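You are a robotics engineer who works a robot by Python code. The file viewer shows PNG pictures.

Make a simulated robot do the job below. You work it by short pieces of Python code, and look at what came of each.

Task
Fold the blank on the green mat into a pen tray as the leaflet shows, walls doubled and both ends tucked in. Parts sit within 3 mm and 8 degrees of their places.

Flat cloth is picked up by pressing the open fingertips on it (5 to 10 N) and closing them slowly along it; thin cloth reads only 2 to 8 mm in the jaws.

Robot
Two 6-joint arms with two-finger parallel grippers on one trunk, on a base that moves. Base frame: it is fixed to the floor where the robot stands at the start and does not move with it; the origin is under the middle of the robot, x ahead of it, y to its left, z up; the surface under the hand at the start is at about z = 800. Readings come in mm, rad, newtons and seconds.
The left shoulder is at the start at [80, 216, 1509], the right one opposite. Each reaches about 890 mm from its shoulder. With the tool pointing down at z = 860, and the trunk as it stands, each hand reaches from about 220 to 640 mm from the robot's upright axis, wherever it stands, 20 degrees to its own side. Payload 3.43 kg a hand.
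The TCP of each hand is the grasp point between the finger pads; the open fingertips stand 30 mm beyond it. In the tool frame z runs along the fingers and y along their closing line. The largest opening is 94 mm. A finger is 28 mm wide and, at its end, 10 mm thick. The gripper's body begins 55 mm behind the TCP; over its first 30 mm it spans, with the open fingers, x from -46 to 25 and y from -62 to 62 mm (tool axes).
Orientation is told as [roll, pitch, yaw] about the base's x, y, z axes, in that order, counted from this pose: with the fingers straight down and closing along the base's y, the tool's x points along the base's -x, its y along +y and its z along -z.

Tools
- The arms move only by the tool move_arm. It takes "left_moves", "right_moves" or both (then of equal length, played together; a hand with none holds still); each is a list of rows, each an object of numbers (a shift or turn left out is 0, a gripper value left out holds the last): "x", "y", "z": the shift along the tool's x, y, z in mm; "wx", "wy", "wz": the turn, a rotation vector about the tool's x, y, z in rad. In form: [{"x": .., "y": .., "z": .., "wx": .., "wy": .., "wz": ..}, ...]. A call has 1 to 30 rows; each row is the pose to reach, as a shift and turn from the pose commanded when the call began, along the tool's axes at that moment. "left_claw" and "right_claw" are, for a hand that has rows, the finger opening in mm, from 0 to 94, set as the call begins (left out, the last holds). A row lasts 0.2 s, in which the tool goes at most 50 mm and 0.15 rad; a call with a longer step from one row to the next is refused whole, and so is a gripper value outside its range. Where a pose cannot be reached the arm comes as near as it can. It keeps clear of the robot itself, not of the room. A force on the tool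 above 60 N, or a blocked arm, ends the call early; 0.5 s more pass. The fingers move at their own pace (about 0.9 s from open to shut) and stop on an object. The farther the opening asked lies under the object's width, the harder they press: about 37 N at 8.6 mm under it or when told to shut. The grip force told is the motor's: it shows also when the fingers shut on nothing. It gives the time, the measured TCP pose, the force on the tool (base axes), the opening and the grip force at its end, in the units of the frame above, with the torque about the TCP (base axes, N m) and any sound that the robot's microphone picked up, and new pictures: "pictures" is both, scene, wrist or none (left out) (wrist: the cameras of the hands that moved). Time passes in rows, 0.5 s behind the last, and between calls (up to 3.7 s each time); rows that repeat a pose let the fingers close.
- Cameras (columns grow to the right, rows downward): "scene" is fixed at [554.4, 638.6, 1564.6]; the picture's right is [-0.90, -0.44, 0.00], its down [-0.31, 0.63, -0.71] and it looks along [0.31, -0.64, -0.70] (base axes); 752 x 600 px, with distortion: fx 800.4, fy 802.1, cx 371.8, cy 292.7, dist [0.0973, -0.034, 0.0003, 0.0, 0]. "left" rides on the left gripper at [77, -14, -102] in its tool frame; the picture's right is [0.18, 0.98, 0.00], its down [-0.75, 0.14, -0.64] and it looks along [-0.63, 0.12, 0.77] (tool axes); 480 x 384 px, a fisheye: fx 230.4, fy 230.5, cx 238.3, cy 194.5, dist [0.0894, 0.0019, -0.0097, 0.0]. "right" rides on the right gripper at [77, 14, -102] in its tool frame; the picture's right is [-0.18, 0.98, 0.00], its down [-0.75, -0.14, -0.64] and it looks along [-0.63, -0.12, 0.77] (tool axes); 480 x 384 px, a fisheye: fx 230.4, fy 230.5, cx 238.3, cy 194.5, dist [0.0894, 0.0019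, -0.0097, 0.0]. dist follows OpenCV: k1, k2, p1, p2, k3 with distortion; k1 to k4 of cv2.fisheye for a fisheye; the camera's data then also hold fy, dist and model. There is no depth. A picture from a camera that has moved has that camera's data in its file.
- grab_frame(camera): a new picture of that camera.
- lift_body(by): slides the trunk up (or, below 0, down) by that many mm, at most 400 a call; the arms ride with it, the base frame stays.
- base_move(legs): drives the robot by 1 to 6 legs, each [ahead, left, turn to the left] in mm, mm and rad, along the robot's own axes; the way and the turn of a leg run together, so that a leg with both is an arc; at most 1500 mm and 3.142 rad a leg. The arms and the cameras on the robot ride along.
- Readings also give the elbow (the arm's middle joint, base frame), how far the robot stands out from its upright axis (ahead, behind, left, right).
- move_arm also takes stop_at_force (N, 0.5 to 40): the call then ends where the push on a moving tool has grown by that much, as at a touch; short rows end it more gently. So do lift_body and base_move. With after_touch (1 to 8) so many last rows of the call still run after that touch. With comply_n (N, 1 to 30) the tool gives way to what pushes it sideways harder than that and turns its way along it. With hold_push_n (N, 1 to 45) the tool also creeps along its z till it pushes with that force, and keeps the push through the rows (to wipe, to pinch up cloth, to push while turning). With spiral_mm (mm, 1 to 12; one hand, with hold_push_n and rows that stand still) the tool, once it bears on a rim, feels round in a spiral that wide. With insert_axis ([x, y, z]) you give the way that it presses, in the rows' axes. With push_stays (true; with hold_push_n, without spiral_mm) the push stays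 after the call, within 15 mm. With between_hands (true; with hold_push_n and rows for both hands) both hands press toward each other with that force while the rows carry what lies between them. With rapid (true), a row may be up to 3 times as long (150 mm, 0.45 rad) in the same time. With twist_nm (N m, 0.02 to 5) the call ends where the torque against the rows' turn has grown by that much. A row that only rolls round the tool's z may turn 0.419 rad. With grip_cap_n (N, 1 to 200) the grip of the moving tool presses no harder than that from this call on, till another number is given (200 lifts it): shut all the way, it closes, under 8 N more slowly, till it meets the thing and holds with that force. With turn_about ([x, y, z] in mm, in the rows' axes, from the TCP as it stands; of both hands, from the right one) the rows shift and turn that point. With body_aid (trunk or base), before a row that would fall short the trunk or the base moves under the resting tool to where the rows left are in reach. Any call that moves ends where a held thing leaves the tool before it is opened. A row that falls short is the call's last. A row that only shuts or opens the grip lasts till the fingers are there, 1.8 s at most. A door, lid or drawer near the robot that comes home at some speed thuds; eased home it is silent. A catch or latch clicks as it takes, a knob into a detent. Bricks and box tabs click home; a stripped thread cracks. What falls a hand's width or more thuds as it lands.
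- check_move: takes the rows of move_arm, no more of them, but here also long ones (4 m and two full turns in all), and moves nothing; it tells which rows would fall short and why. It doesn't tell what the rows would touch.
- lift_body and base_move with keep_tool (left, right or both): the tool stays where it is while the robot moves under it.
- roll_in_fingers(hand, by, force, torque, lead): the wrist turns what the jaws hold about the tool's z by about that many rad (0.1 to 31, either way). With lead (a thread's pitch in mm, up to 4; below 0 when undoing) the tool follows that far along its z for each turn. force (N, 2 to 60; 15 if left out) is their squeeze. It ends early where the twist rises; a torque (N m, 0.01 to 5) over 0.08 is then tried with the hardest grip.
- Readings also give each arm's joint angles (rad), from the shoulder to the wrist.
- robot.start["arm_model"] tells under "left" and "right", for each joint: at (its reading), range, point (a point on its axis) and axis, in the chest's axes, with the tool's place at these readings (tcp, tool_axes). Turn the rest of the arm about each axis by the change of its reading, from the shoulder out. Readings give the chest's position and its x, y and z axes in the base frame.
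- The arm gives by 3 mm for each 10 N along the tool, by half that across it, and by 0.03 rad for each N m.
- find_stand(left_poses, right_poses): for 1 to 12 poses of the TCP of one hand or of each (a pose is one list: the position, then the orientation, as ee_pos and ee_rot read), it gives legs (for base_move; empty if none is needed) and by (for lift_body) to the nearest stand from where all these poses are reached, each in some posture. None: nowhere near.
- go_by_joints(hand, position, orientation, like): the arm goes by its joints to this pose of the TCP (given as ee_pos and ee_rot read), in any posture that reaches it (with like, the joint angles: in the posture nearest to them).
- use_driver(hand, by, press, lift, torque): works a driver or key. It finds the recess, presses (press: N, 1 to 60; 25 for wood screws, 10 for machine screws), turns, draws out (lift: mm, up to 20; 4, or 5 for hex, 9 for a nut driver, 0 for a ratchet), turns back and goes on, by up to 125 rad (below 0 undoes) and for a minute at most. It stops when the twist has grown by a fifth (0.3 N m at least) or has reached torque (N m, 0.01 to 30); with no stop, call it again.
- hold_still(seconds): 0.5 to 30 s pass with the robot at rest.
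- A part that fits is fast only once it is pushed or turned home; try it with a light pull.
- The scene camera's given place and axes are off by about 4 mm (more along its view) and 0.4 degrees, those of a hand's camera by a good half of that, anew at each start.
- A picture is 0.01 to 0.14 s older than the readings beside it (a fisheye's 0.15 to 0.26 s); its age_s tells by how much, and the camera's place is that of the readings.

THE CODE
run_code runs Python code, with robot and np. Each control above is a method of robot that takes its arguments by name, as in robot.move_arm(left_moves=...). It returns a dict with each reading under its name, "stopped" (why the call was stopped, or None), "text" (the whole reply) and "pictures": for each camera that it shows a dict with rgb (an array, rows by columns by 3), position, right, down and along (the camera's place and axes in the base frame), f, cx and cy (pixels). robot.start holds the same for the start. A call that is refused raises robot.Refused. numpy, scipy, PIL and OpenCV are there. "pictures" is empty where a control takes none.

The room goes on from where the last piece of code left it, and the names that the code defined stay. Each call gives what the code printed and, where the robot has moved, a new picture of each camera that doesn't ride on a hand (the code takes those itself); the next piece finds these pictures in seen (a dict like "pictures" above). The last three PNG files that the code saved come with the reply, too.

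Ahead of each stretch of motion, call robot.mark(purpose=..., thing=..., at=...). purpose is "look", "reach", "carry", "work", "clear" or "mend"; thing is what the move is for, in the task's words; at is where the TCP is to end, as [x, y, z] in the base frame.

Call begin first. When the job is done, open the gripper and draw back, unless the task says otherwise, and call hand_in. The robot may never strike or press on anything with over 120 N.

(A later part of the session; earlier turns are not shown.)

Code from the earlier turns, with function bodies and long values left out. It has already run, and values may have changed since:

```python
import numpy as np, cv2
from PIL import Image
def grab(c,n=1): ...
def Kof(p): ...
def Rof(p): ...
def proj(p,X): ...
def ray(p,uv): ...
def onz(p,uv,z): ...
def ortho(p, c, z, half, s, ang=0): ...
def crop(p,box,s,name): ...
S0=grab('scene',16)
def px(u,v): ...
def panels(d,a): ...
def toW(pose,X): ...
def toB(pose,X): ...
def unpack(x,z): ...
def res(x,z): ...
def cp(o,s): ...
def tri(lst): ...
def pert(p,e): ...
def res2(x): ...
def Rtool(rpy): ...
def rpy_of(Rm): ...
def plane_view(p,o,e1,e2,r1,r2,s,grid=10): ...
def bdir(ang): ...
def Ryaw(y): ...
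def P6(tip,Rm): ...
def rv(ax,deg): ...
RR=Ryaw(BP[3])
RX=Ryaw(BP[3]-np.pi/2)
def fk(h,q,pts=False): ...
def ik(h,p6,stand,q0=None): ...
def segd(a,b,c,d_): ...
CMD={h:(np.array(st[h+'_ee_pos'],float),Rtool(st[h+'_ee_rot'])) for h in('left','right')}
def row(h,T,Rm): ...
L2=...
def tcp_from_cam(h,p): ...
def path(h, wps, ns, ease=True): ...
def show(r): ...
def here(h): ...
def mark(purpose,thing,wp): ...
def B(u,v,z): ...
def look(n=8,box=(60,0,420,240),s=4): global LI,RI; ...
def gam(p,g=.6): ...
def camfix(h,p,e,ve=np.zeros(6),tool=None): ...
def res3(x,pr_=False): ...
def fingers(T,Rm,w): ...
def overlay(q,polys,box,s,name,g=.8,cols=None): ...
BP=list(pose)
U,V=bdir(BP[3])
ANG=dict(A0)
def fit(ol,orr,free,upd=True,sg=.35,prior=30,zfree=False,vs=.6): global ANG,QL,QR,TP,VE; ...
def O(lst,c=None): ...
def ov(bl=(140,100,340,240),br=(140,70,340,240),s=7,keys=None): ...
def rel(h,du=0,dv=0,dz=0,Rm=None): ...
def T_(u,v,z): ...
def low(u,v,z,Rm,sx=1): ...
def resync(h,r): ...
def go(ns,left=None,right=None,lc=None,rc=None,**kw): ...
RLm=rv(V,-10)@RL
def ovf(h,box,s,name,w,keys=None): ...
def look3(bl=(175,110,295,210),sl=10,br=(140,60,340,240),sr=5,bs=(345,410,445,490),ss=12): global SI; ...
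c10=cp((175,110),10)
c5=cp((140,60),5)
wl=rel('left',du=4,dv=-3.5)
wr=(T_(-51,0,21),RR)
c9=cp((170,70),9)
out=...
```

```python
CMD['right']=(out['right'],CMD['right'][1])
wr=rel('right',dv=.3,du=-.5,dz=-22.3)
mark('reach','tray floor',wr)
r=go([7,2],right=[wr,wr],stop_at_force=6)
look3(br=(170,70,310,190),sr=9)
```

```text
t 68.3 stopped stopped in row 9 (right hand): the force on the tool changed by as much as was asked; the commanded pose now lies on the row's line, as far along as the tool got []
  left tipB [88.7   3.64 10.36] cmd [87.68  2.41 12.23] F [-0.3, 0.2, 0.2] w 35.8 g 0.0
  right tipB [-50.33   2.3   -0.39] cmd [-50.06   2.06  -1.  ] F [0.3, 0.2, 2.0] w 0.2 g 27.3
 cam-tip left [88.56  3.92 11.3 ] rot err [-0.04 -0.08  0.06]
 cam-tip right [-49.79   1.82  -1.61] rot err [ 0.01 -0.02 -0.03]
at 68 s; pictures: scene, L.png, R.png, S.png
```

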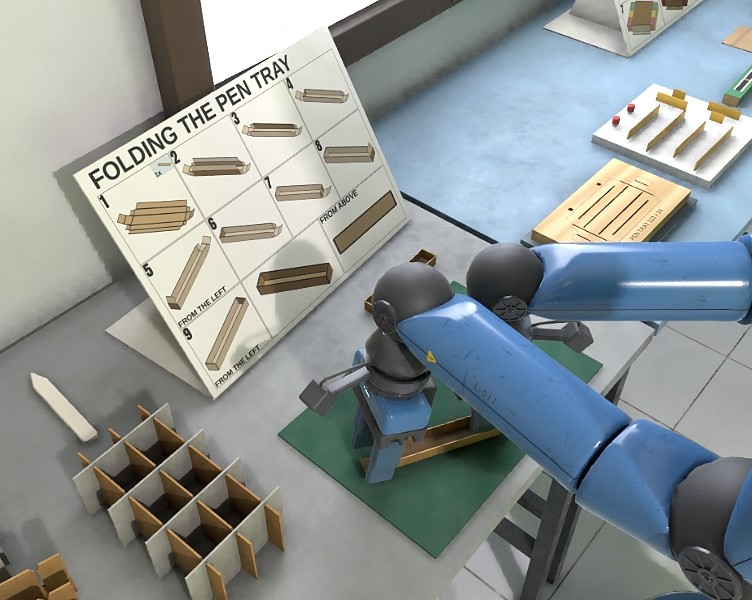

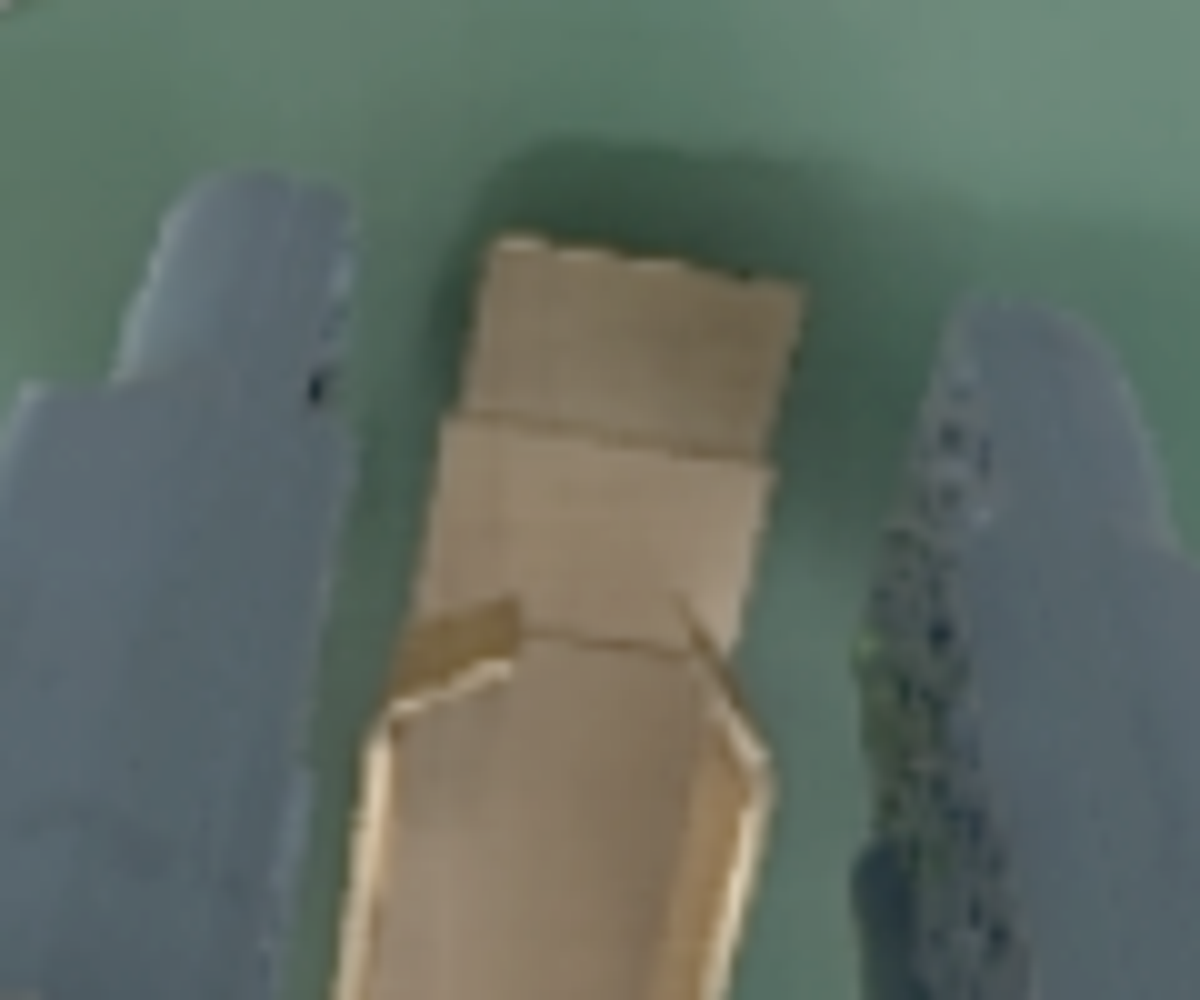

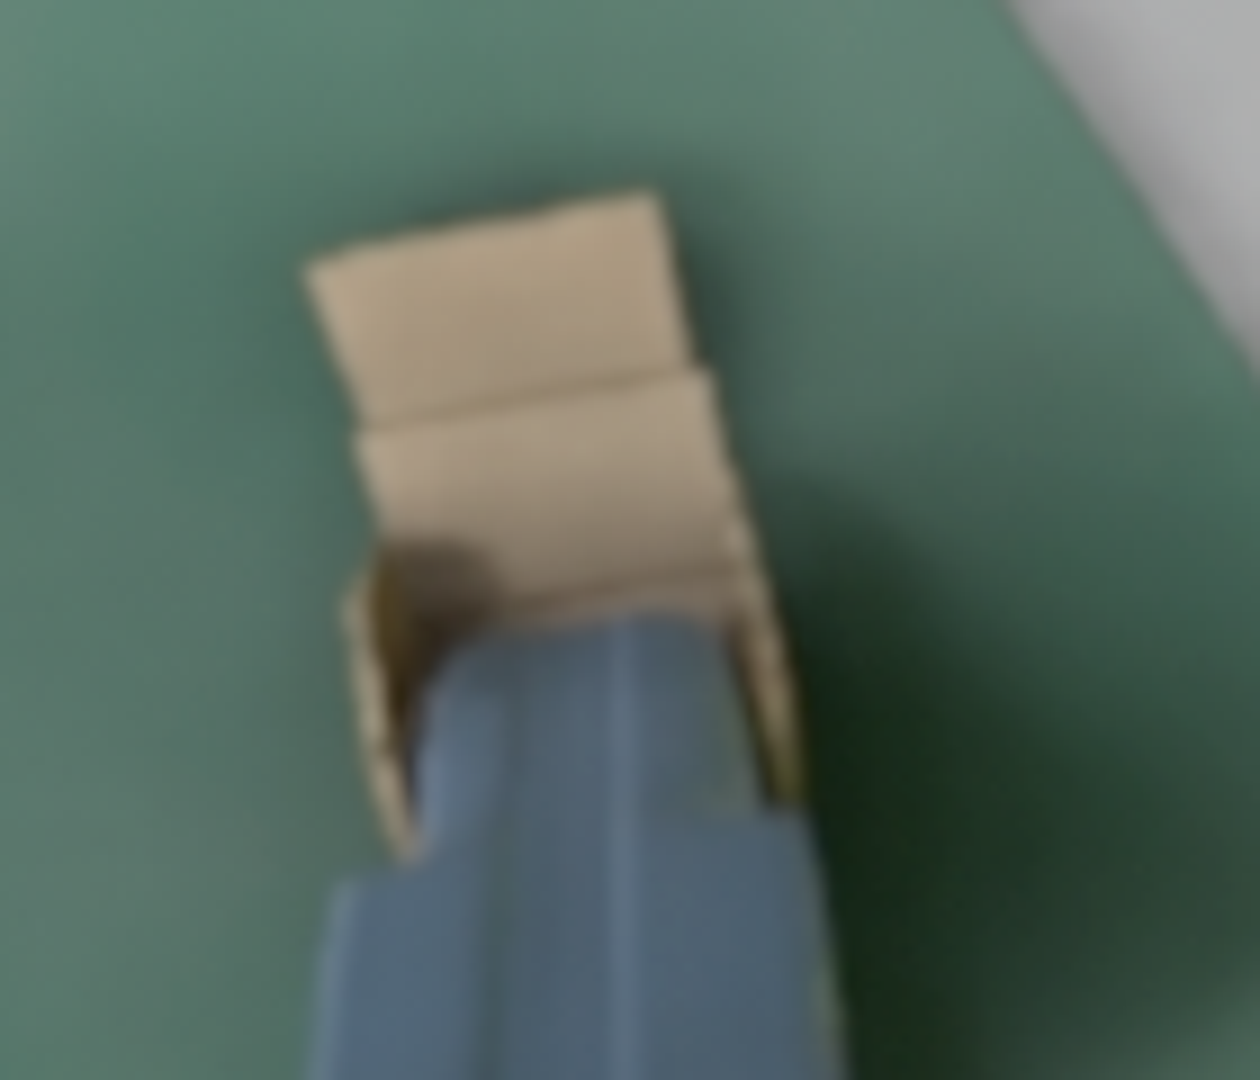

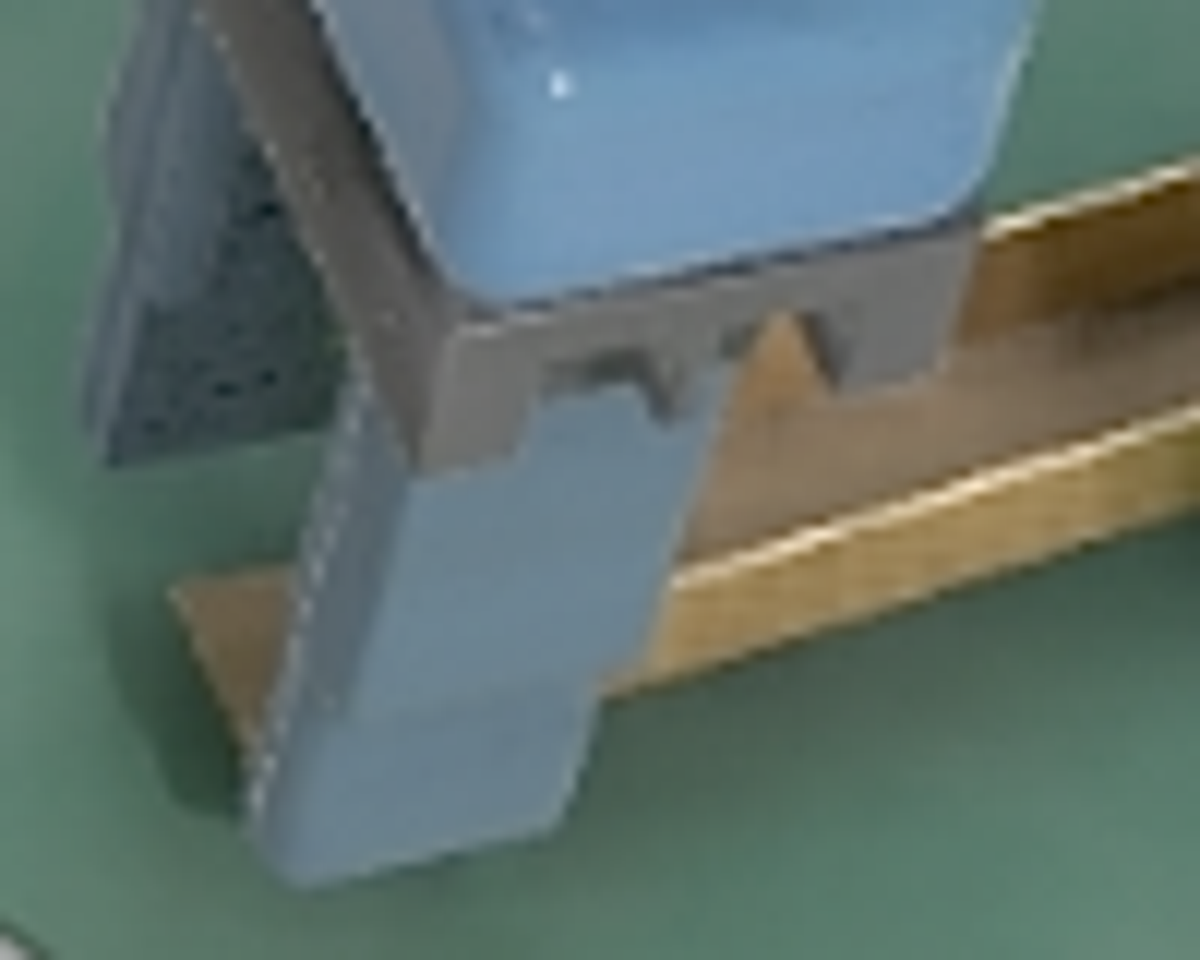

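```python
out=fit(O([('iA',2,491,231),('iA',3,808,287),('wA',2,444,411),('wA',3,778,464),('floor',(0,3),535,636),('floor',(0,3),680,652),('eNA',2,516,664),('eFA',2,697,665),('eNA',3,520,597),('eFA',3,673,593),('iN',(0,1),354,950),('iF',(0,1),722,960),('wF',3,772,773)],c10),
O([('iB',3,299,264),('iB',2,659,184),('wB',3,353,434),('wB',2,712,366),('floor',2,752,568),('floor',(1,2),540,603),('iF',(0,1),398,830),('iN',(0,1),778,720)],c9),['wN','wF','eNA','eFA','wA','iA'],prior=10,vs=1.5)
ovf('left',(175,110,295,210),10,'a.png',35.8)
CMD['left']=(out['left'],CMD['left'][1])
wl=low(70,0,10,RLm,-1)
mark('reach','ears at the left end',wl)
r=go([2,2],left=[wl,wl],right=[rel('right',dz=-1)],lc=28)
look3(br=(170,70,310,190),sr=9); Image.open('a.png').save('a2.png'); Image.open('L.png').save('L2.png')
```

```text
off right iB 2 [0.4  1.06]
tray [714.27 125.65 804.3 ] inB [ 0.71  3.25 -0.  ] yaw 46.53 {'wN': (88.6, 0.6), 'wF': (84.4, 0.6), 'eNA': (64.0, 1.6), 'eFA': (44.7, 1.4), 'wA': (-0.6, 2.2), 'iA': (19.0, 3.0)}
  left tip in tray [87.18  0.54 11.24] cmd [86.98 -0.46 12.23] dv [-0.08 -0.84 -0.06]
  right tip in tray [-49.82  -1.13  -1.41] cmd [-50.76  -1.41  -1.  ] dv [0.08 0.84 0.2 ]
left pad tip corners [[101.0, -17.3, 13.7], [73.4, -17.4, 8.8]] [[100.9, 18.5, 13.6], [73.4, 18.4, 8.8]]
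t 69.1 stopped None []
  left tipB [86.69  2.71 12.26] cmd [84.49  2.92 12.43] F [0.3, 0.4, 0.4] w 28.2 g 0.1
  right tipB [-50.33   2.3   -0.49] cmd [-50.06   2.06  -2.  ] F [-0.2, -0.8, 4.0] w 0.2 g 27.2
 cam-tip left [85.29  3.59 13.58] rot err [0.04 0.03 0.01]
 cam-tip right [-49.81   1.83  -1.63] rot err [ 0.   -0.01 -0.03]
at 69 s; pictures: scene, S.png, a2.png, L2.png
```

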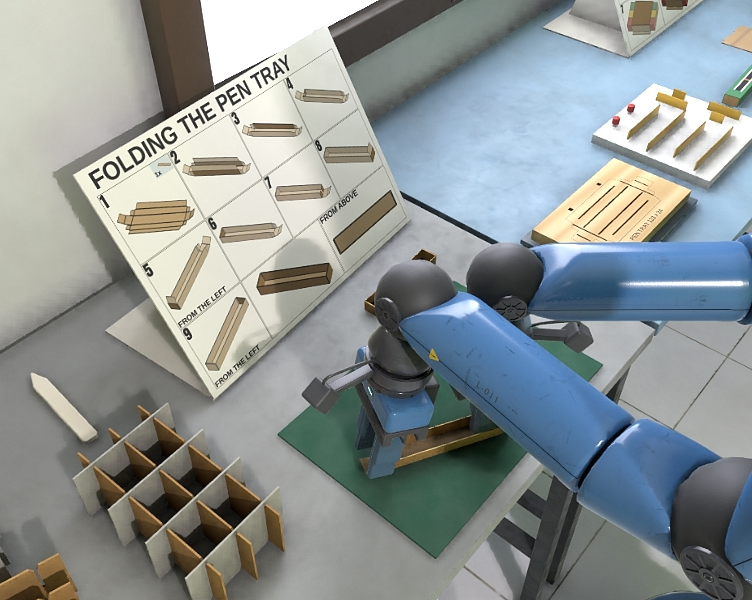

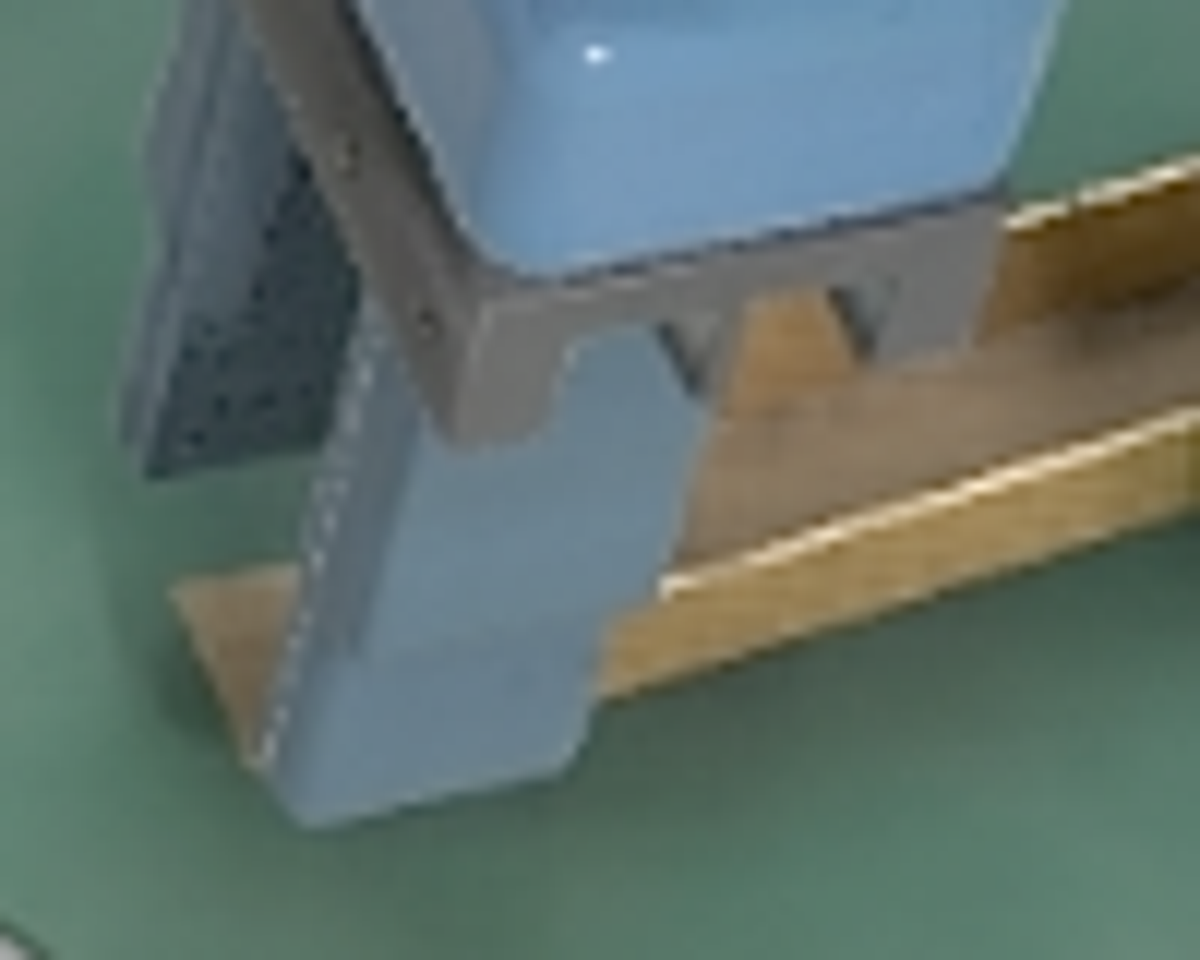

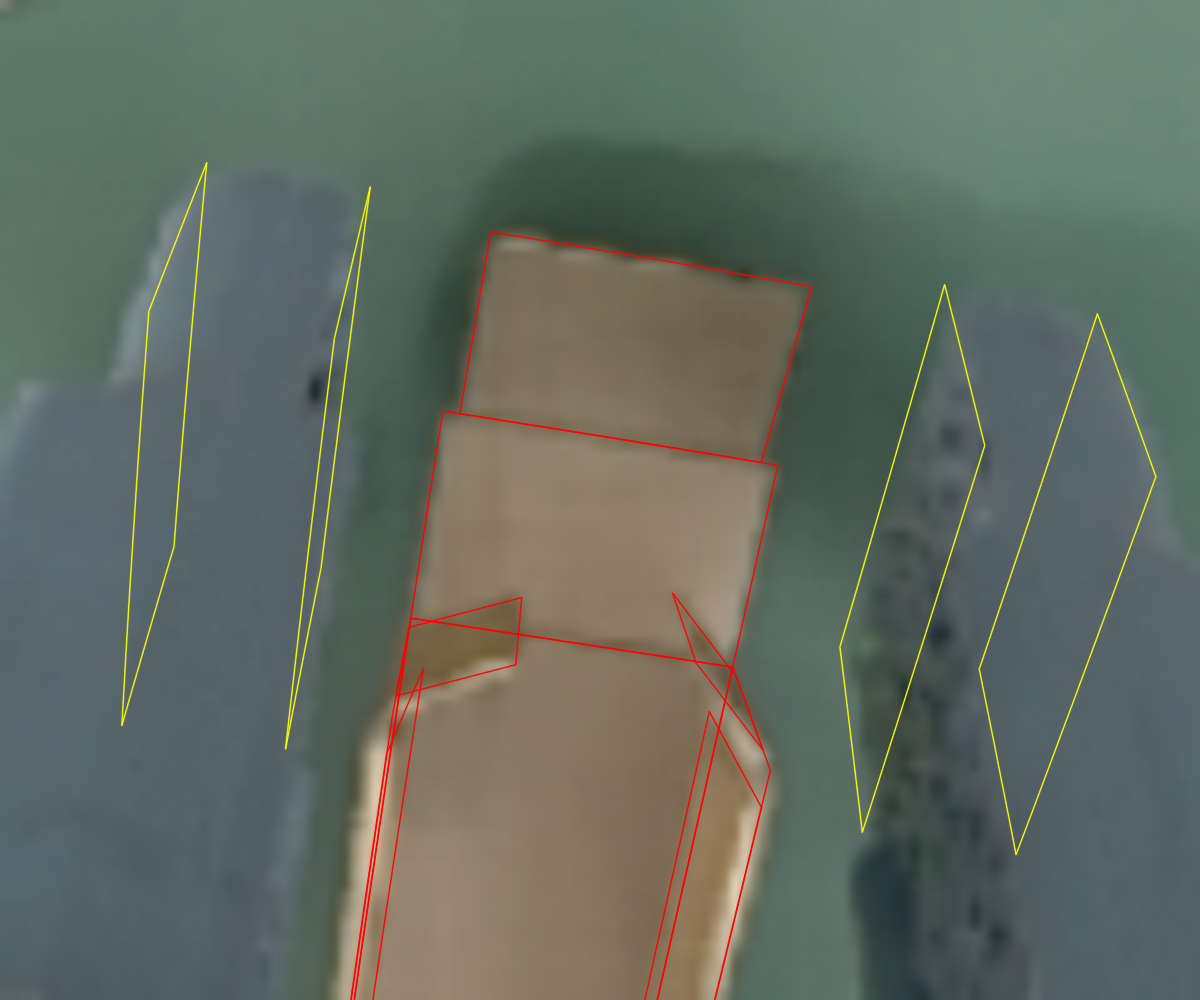

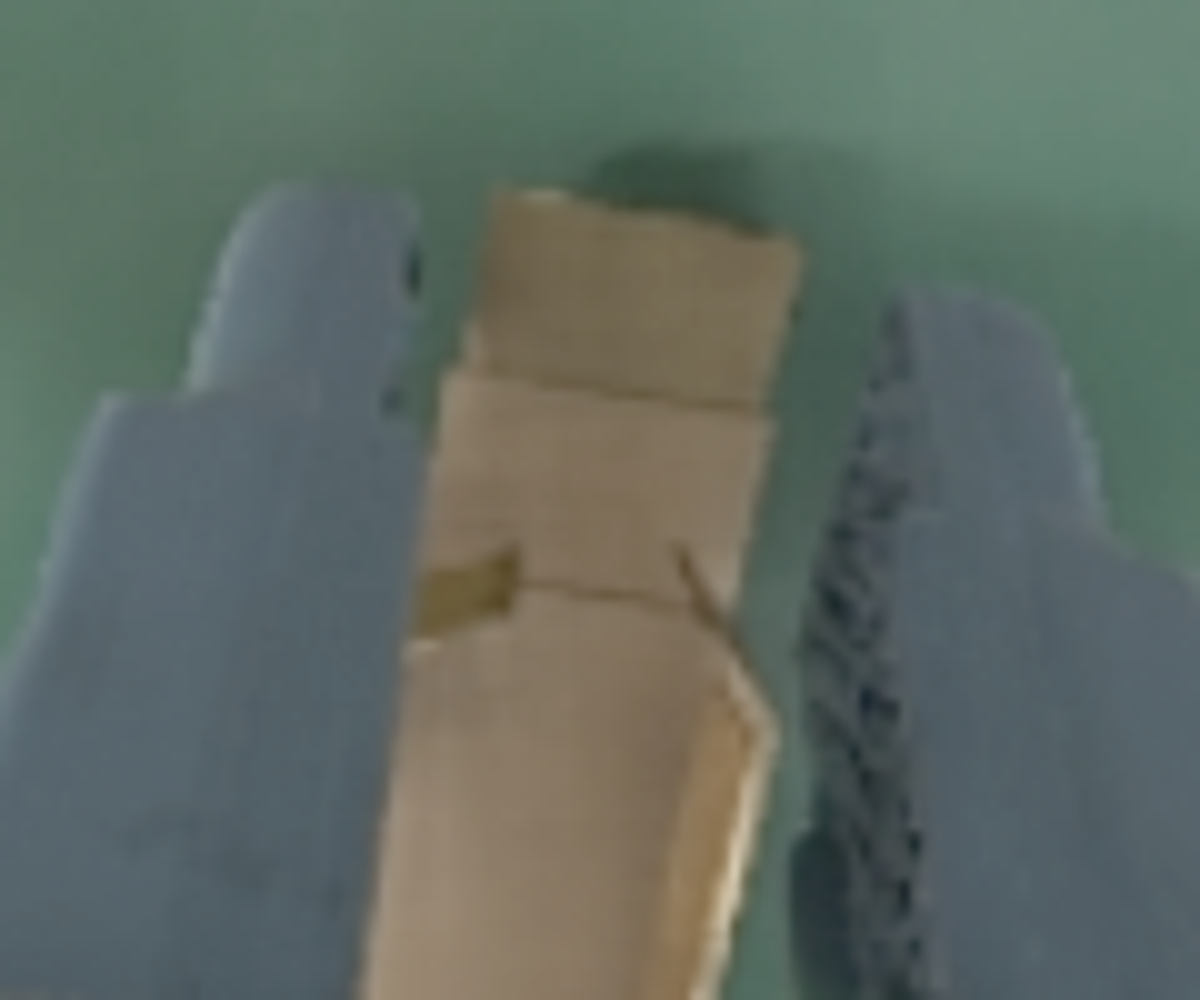

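```python
wl=rel('left',du=-3.3,dz=-1.0)
mark('work','ears at the left end',wl)
r=go([7,6,2],left=[rel('left',dz=-1),wl,wl],lc=5,grip_cap_n=6)
look3(br=(170,70,310,190),sr=6)
```

```text
t 73.7 stopped None []
  left tipB [82.78  3.62 10.27] cmd [81.19  2.92 11.43] F [0.1, 0.8, -0.4] w 4.8 g 0.1
  right tipB [-50.13   2.29  -0.49] cmd [-50.06   2.06  -2.  ] F [-0.3, 0.0, 3.4] w 0.2 g 26.9
 cam-tip left [82.62  2.72 11.38] rot err [-0.08  0.16  0.02]
 cam-tip right [-49.57   1.84  -1.68] rot err [ 0.   -0.05 -0.03]
at 74 s; pictures: scene, L.png, R.png, S.png
```

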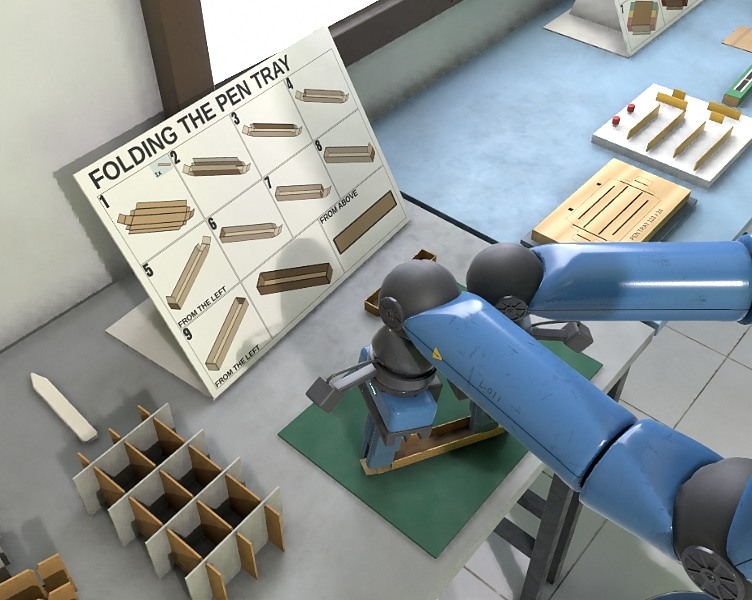

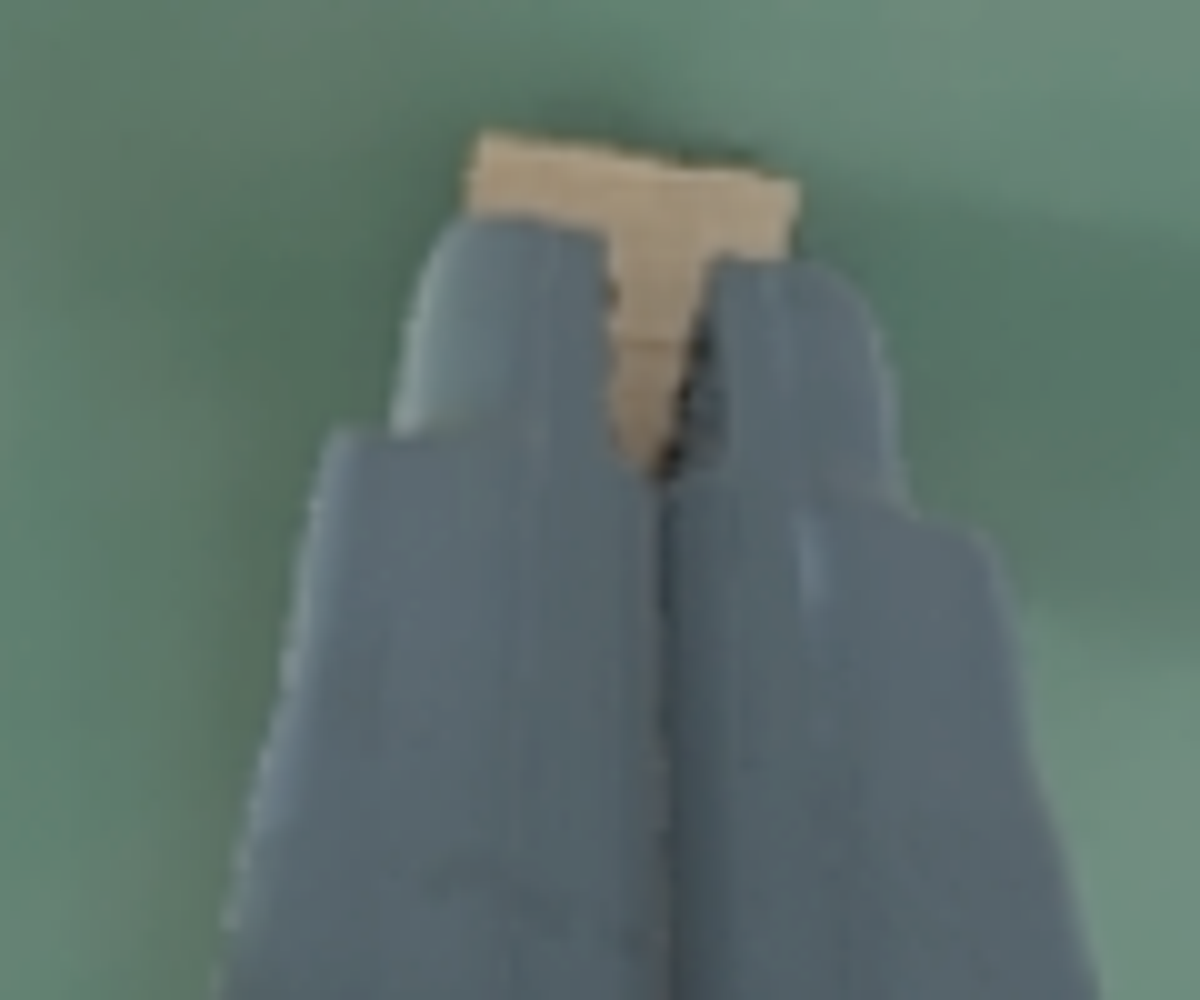

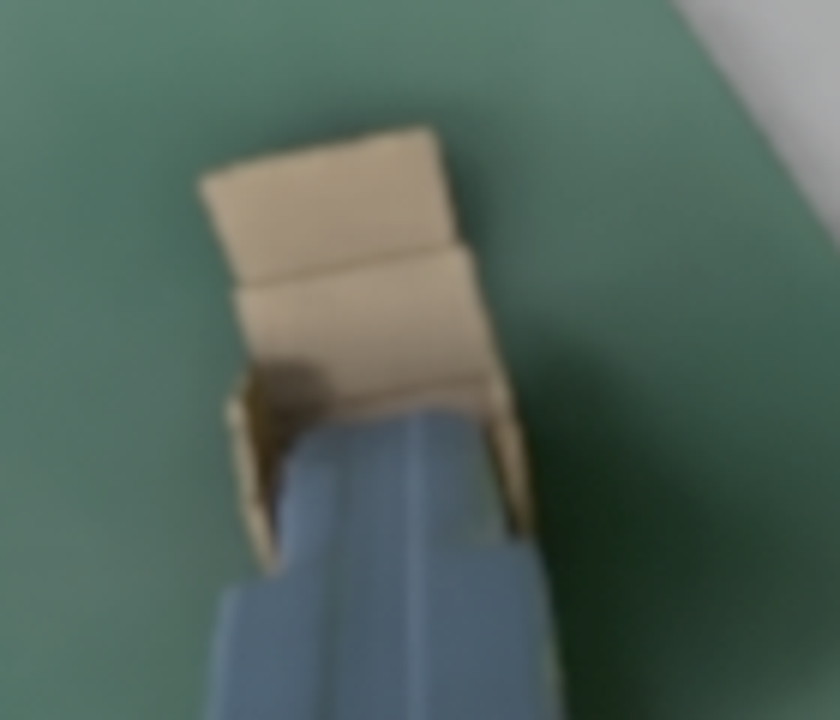

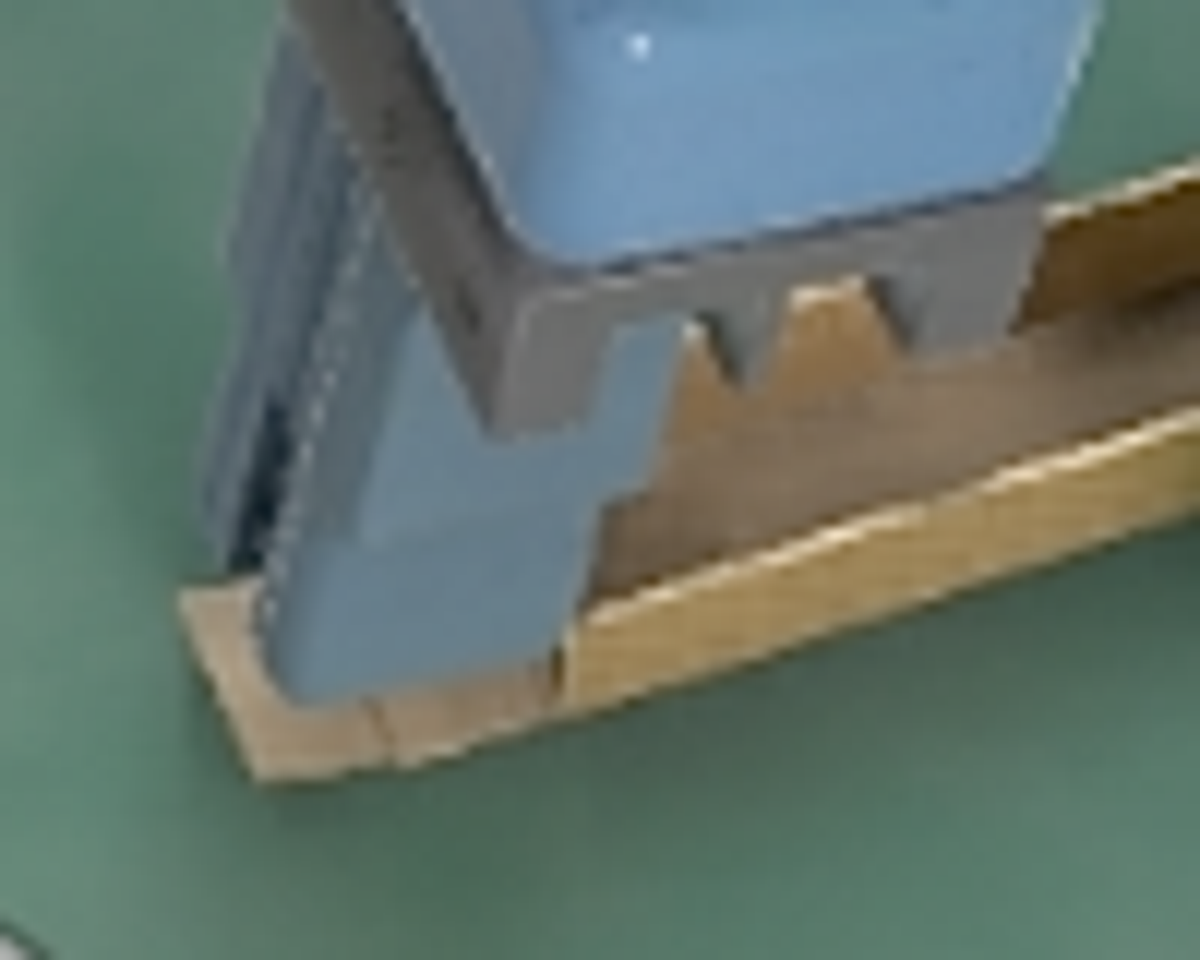

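```python
wl=rel('left',du=-2.2)
mark('work','ears at the left end',wl)
r=go([5,1],left=[wl,wl],stop_at_force=2.5)
if r['stopped']: CMD['left']=(CMD['left'][0],RLm)
look3(br=(170,70,310,190),sr=6)
```

```text
t 74.8 stopped stopped in row 3 (left hand): the force on the tool changed by as much as was asked; the commanded pose now lies on the row's line, as far along as the tool got []
  left tipB [82.71  3.41  9.97] cmd [82.6   2.95 10.49] F [0.8, 0.6, 0.7] w 4.8 g 0.2
  right tipB [-50.19   2.29  -0.39] cmd [-50.06   2.06  -2.  ] F [-0.7, -0.6, 1.6] w 0.2 g 26.9
 cam-tip left [82.5   2.48 11.  ] rot err [-0.09  0.14  0.01]
 cam-tip right [-49.66   1.8   -1.57] rot err [-0.02  0.02 -0.03]
at 75 s; pictures: scene, L.png, R.png, S.png
```

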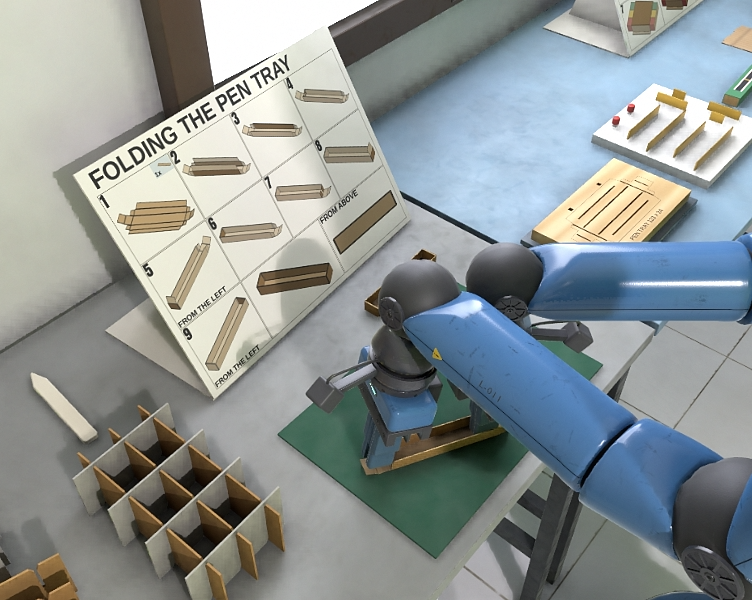

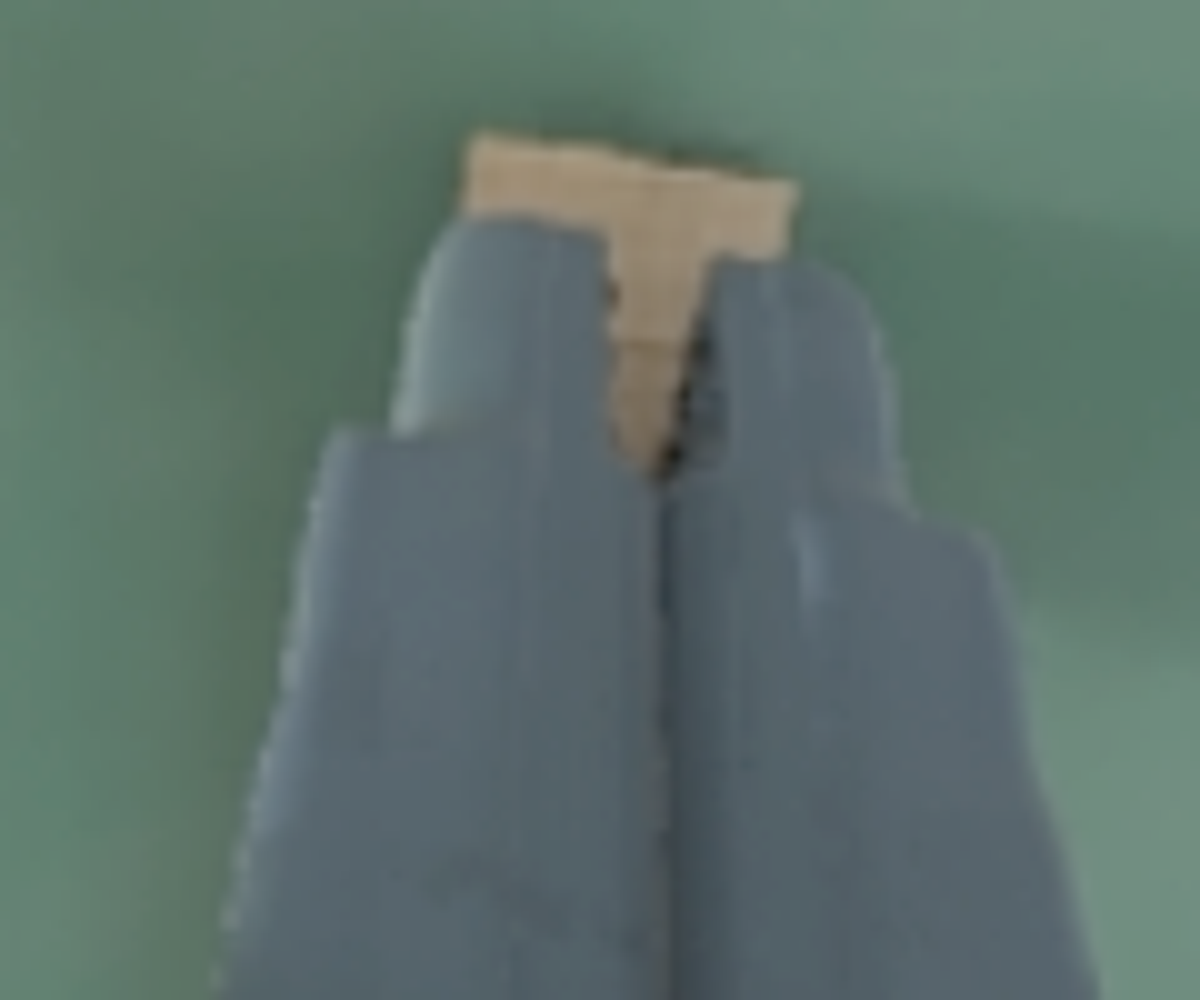

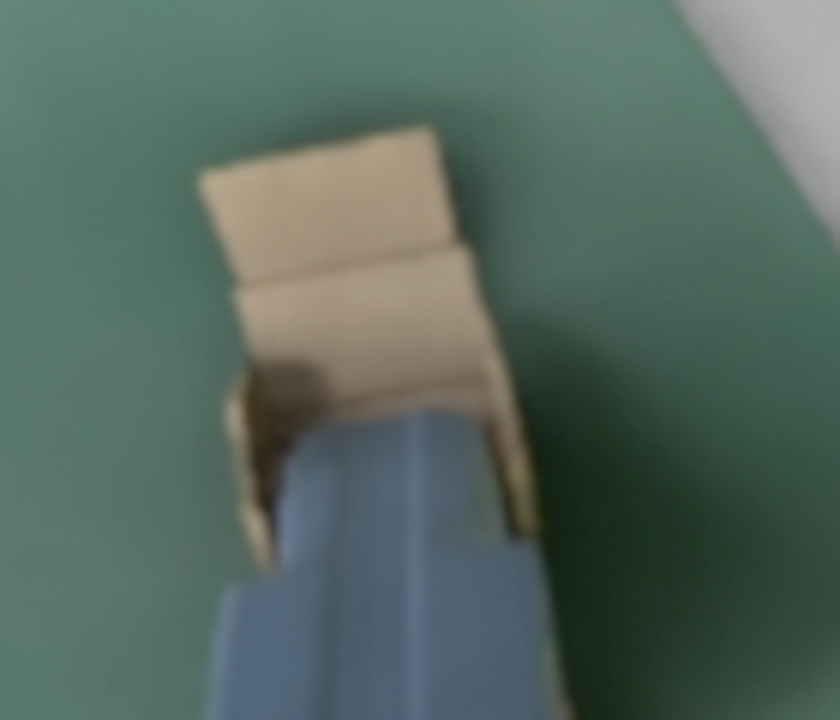

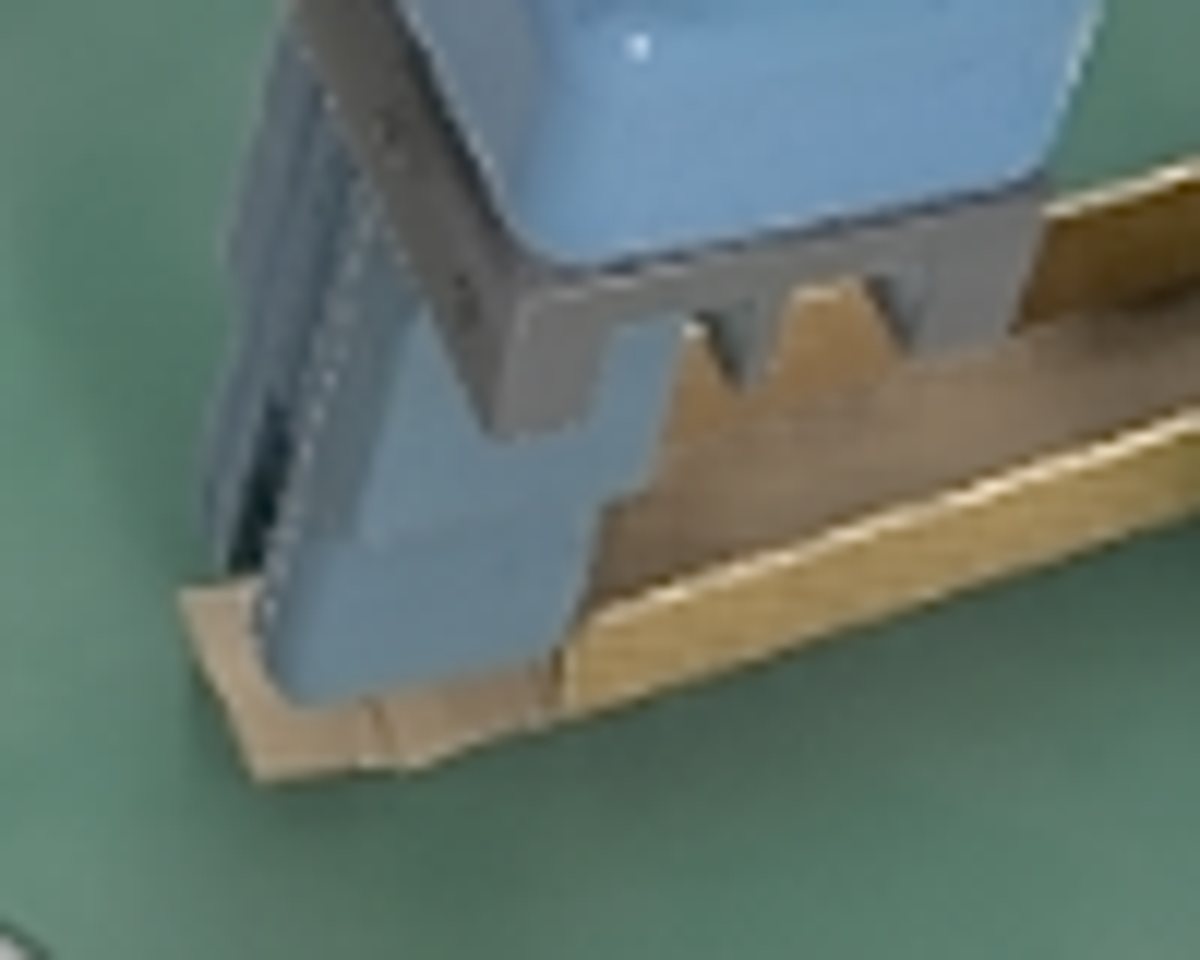

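```python
crop(S0,(180,440,320,600),8,'a.png')
crop(L2,(120,70,270,210),8,'b.png')
RP=rv(U,-40)@RX
print(toB([0,0,0,BP[3]],RP.T))
print(onz(S0,[[283,552],[255,580],[224,607]],802))
```

```text
[[ 0.    0.77 -0.64]
 [ 1.   -0.    0.  ]
 [-0.   -0.64 -0.77]]
[[810.24 320.77 802.  ]
 [820.1  357.67 802.  ]
 [832.56 392.91 802.  ]]
at 75 s; pictures: a.png, b.png
```

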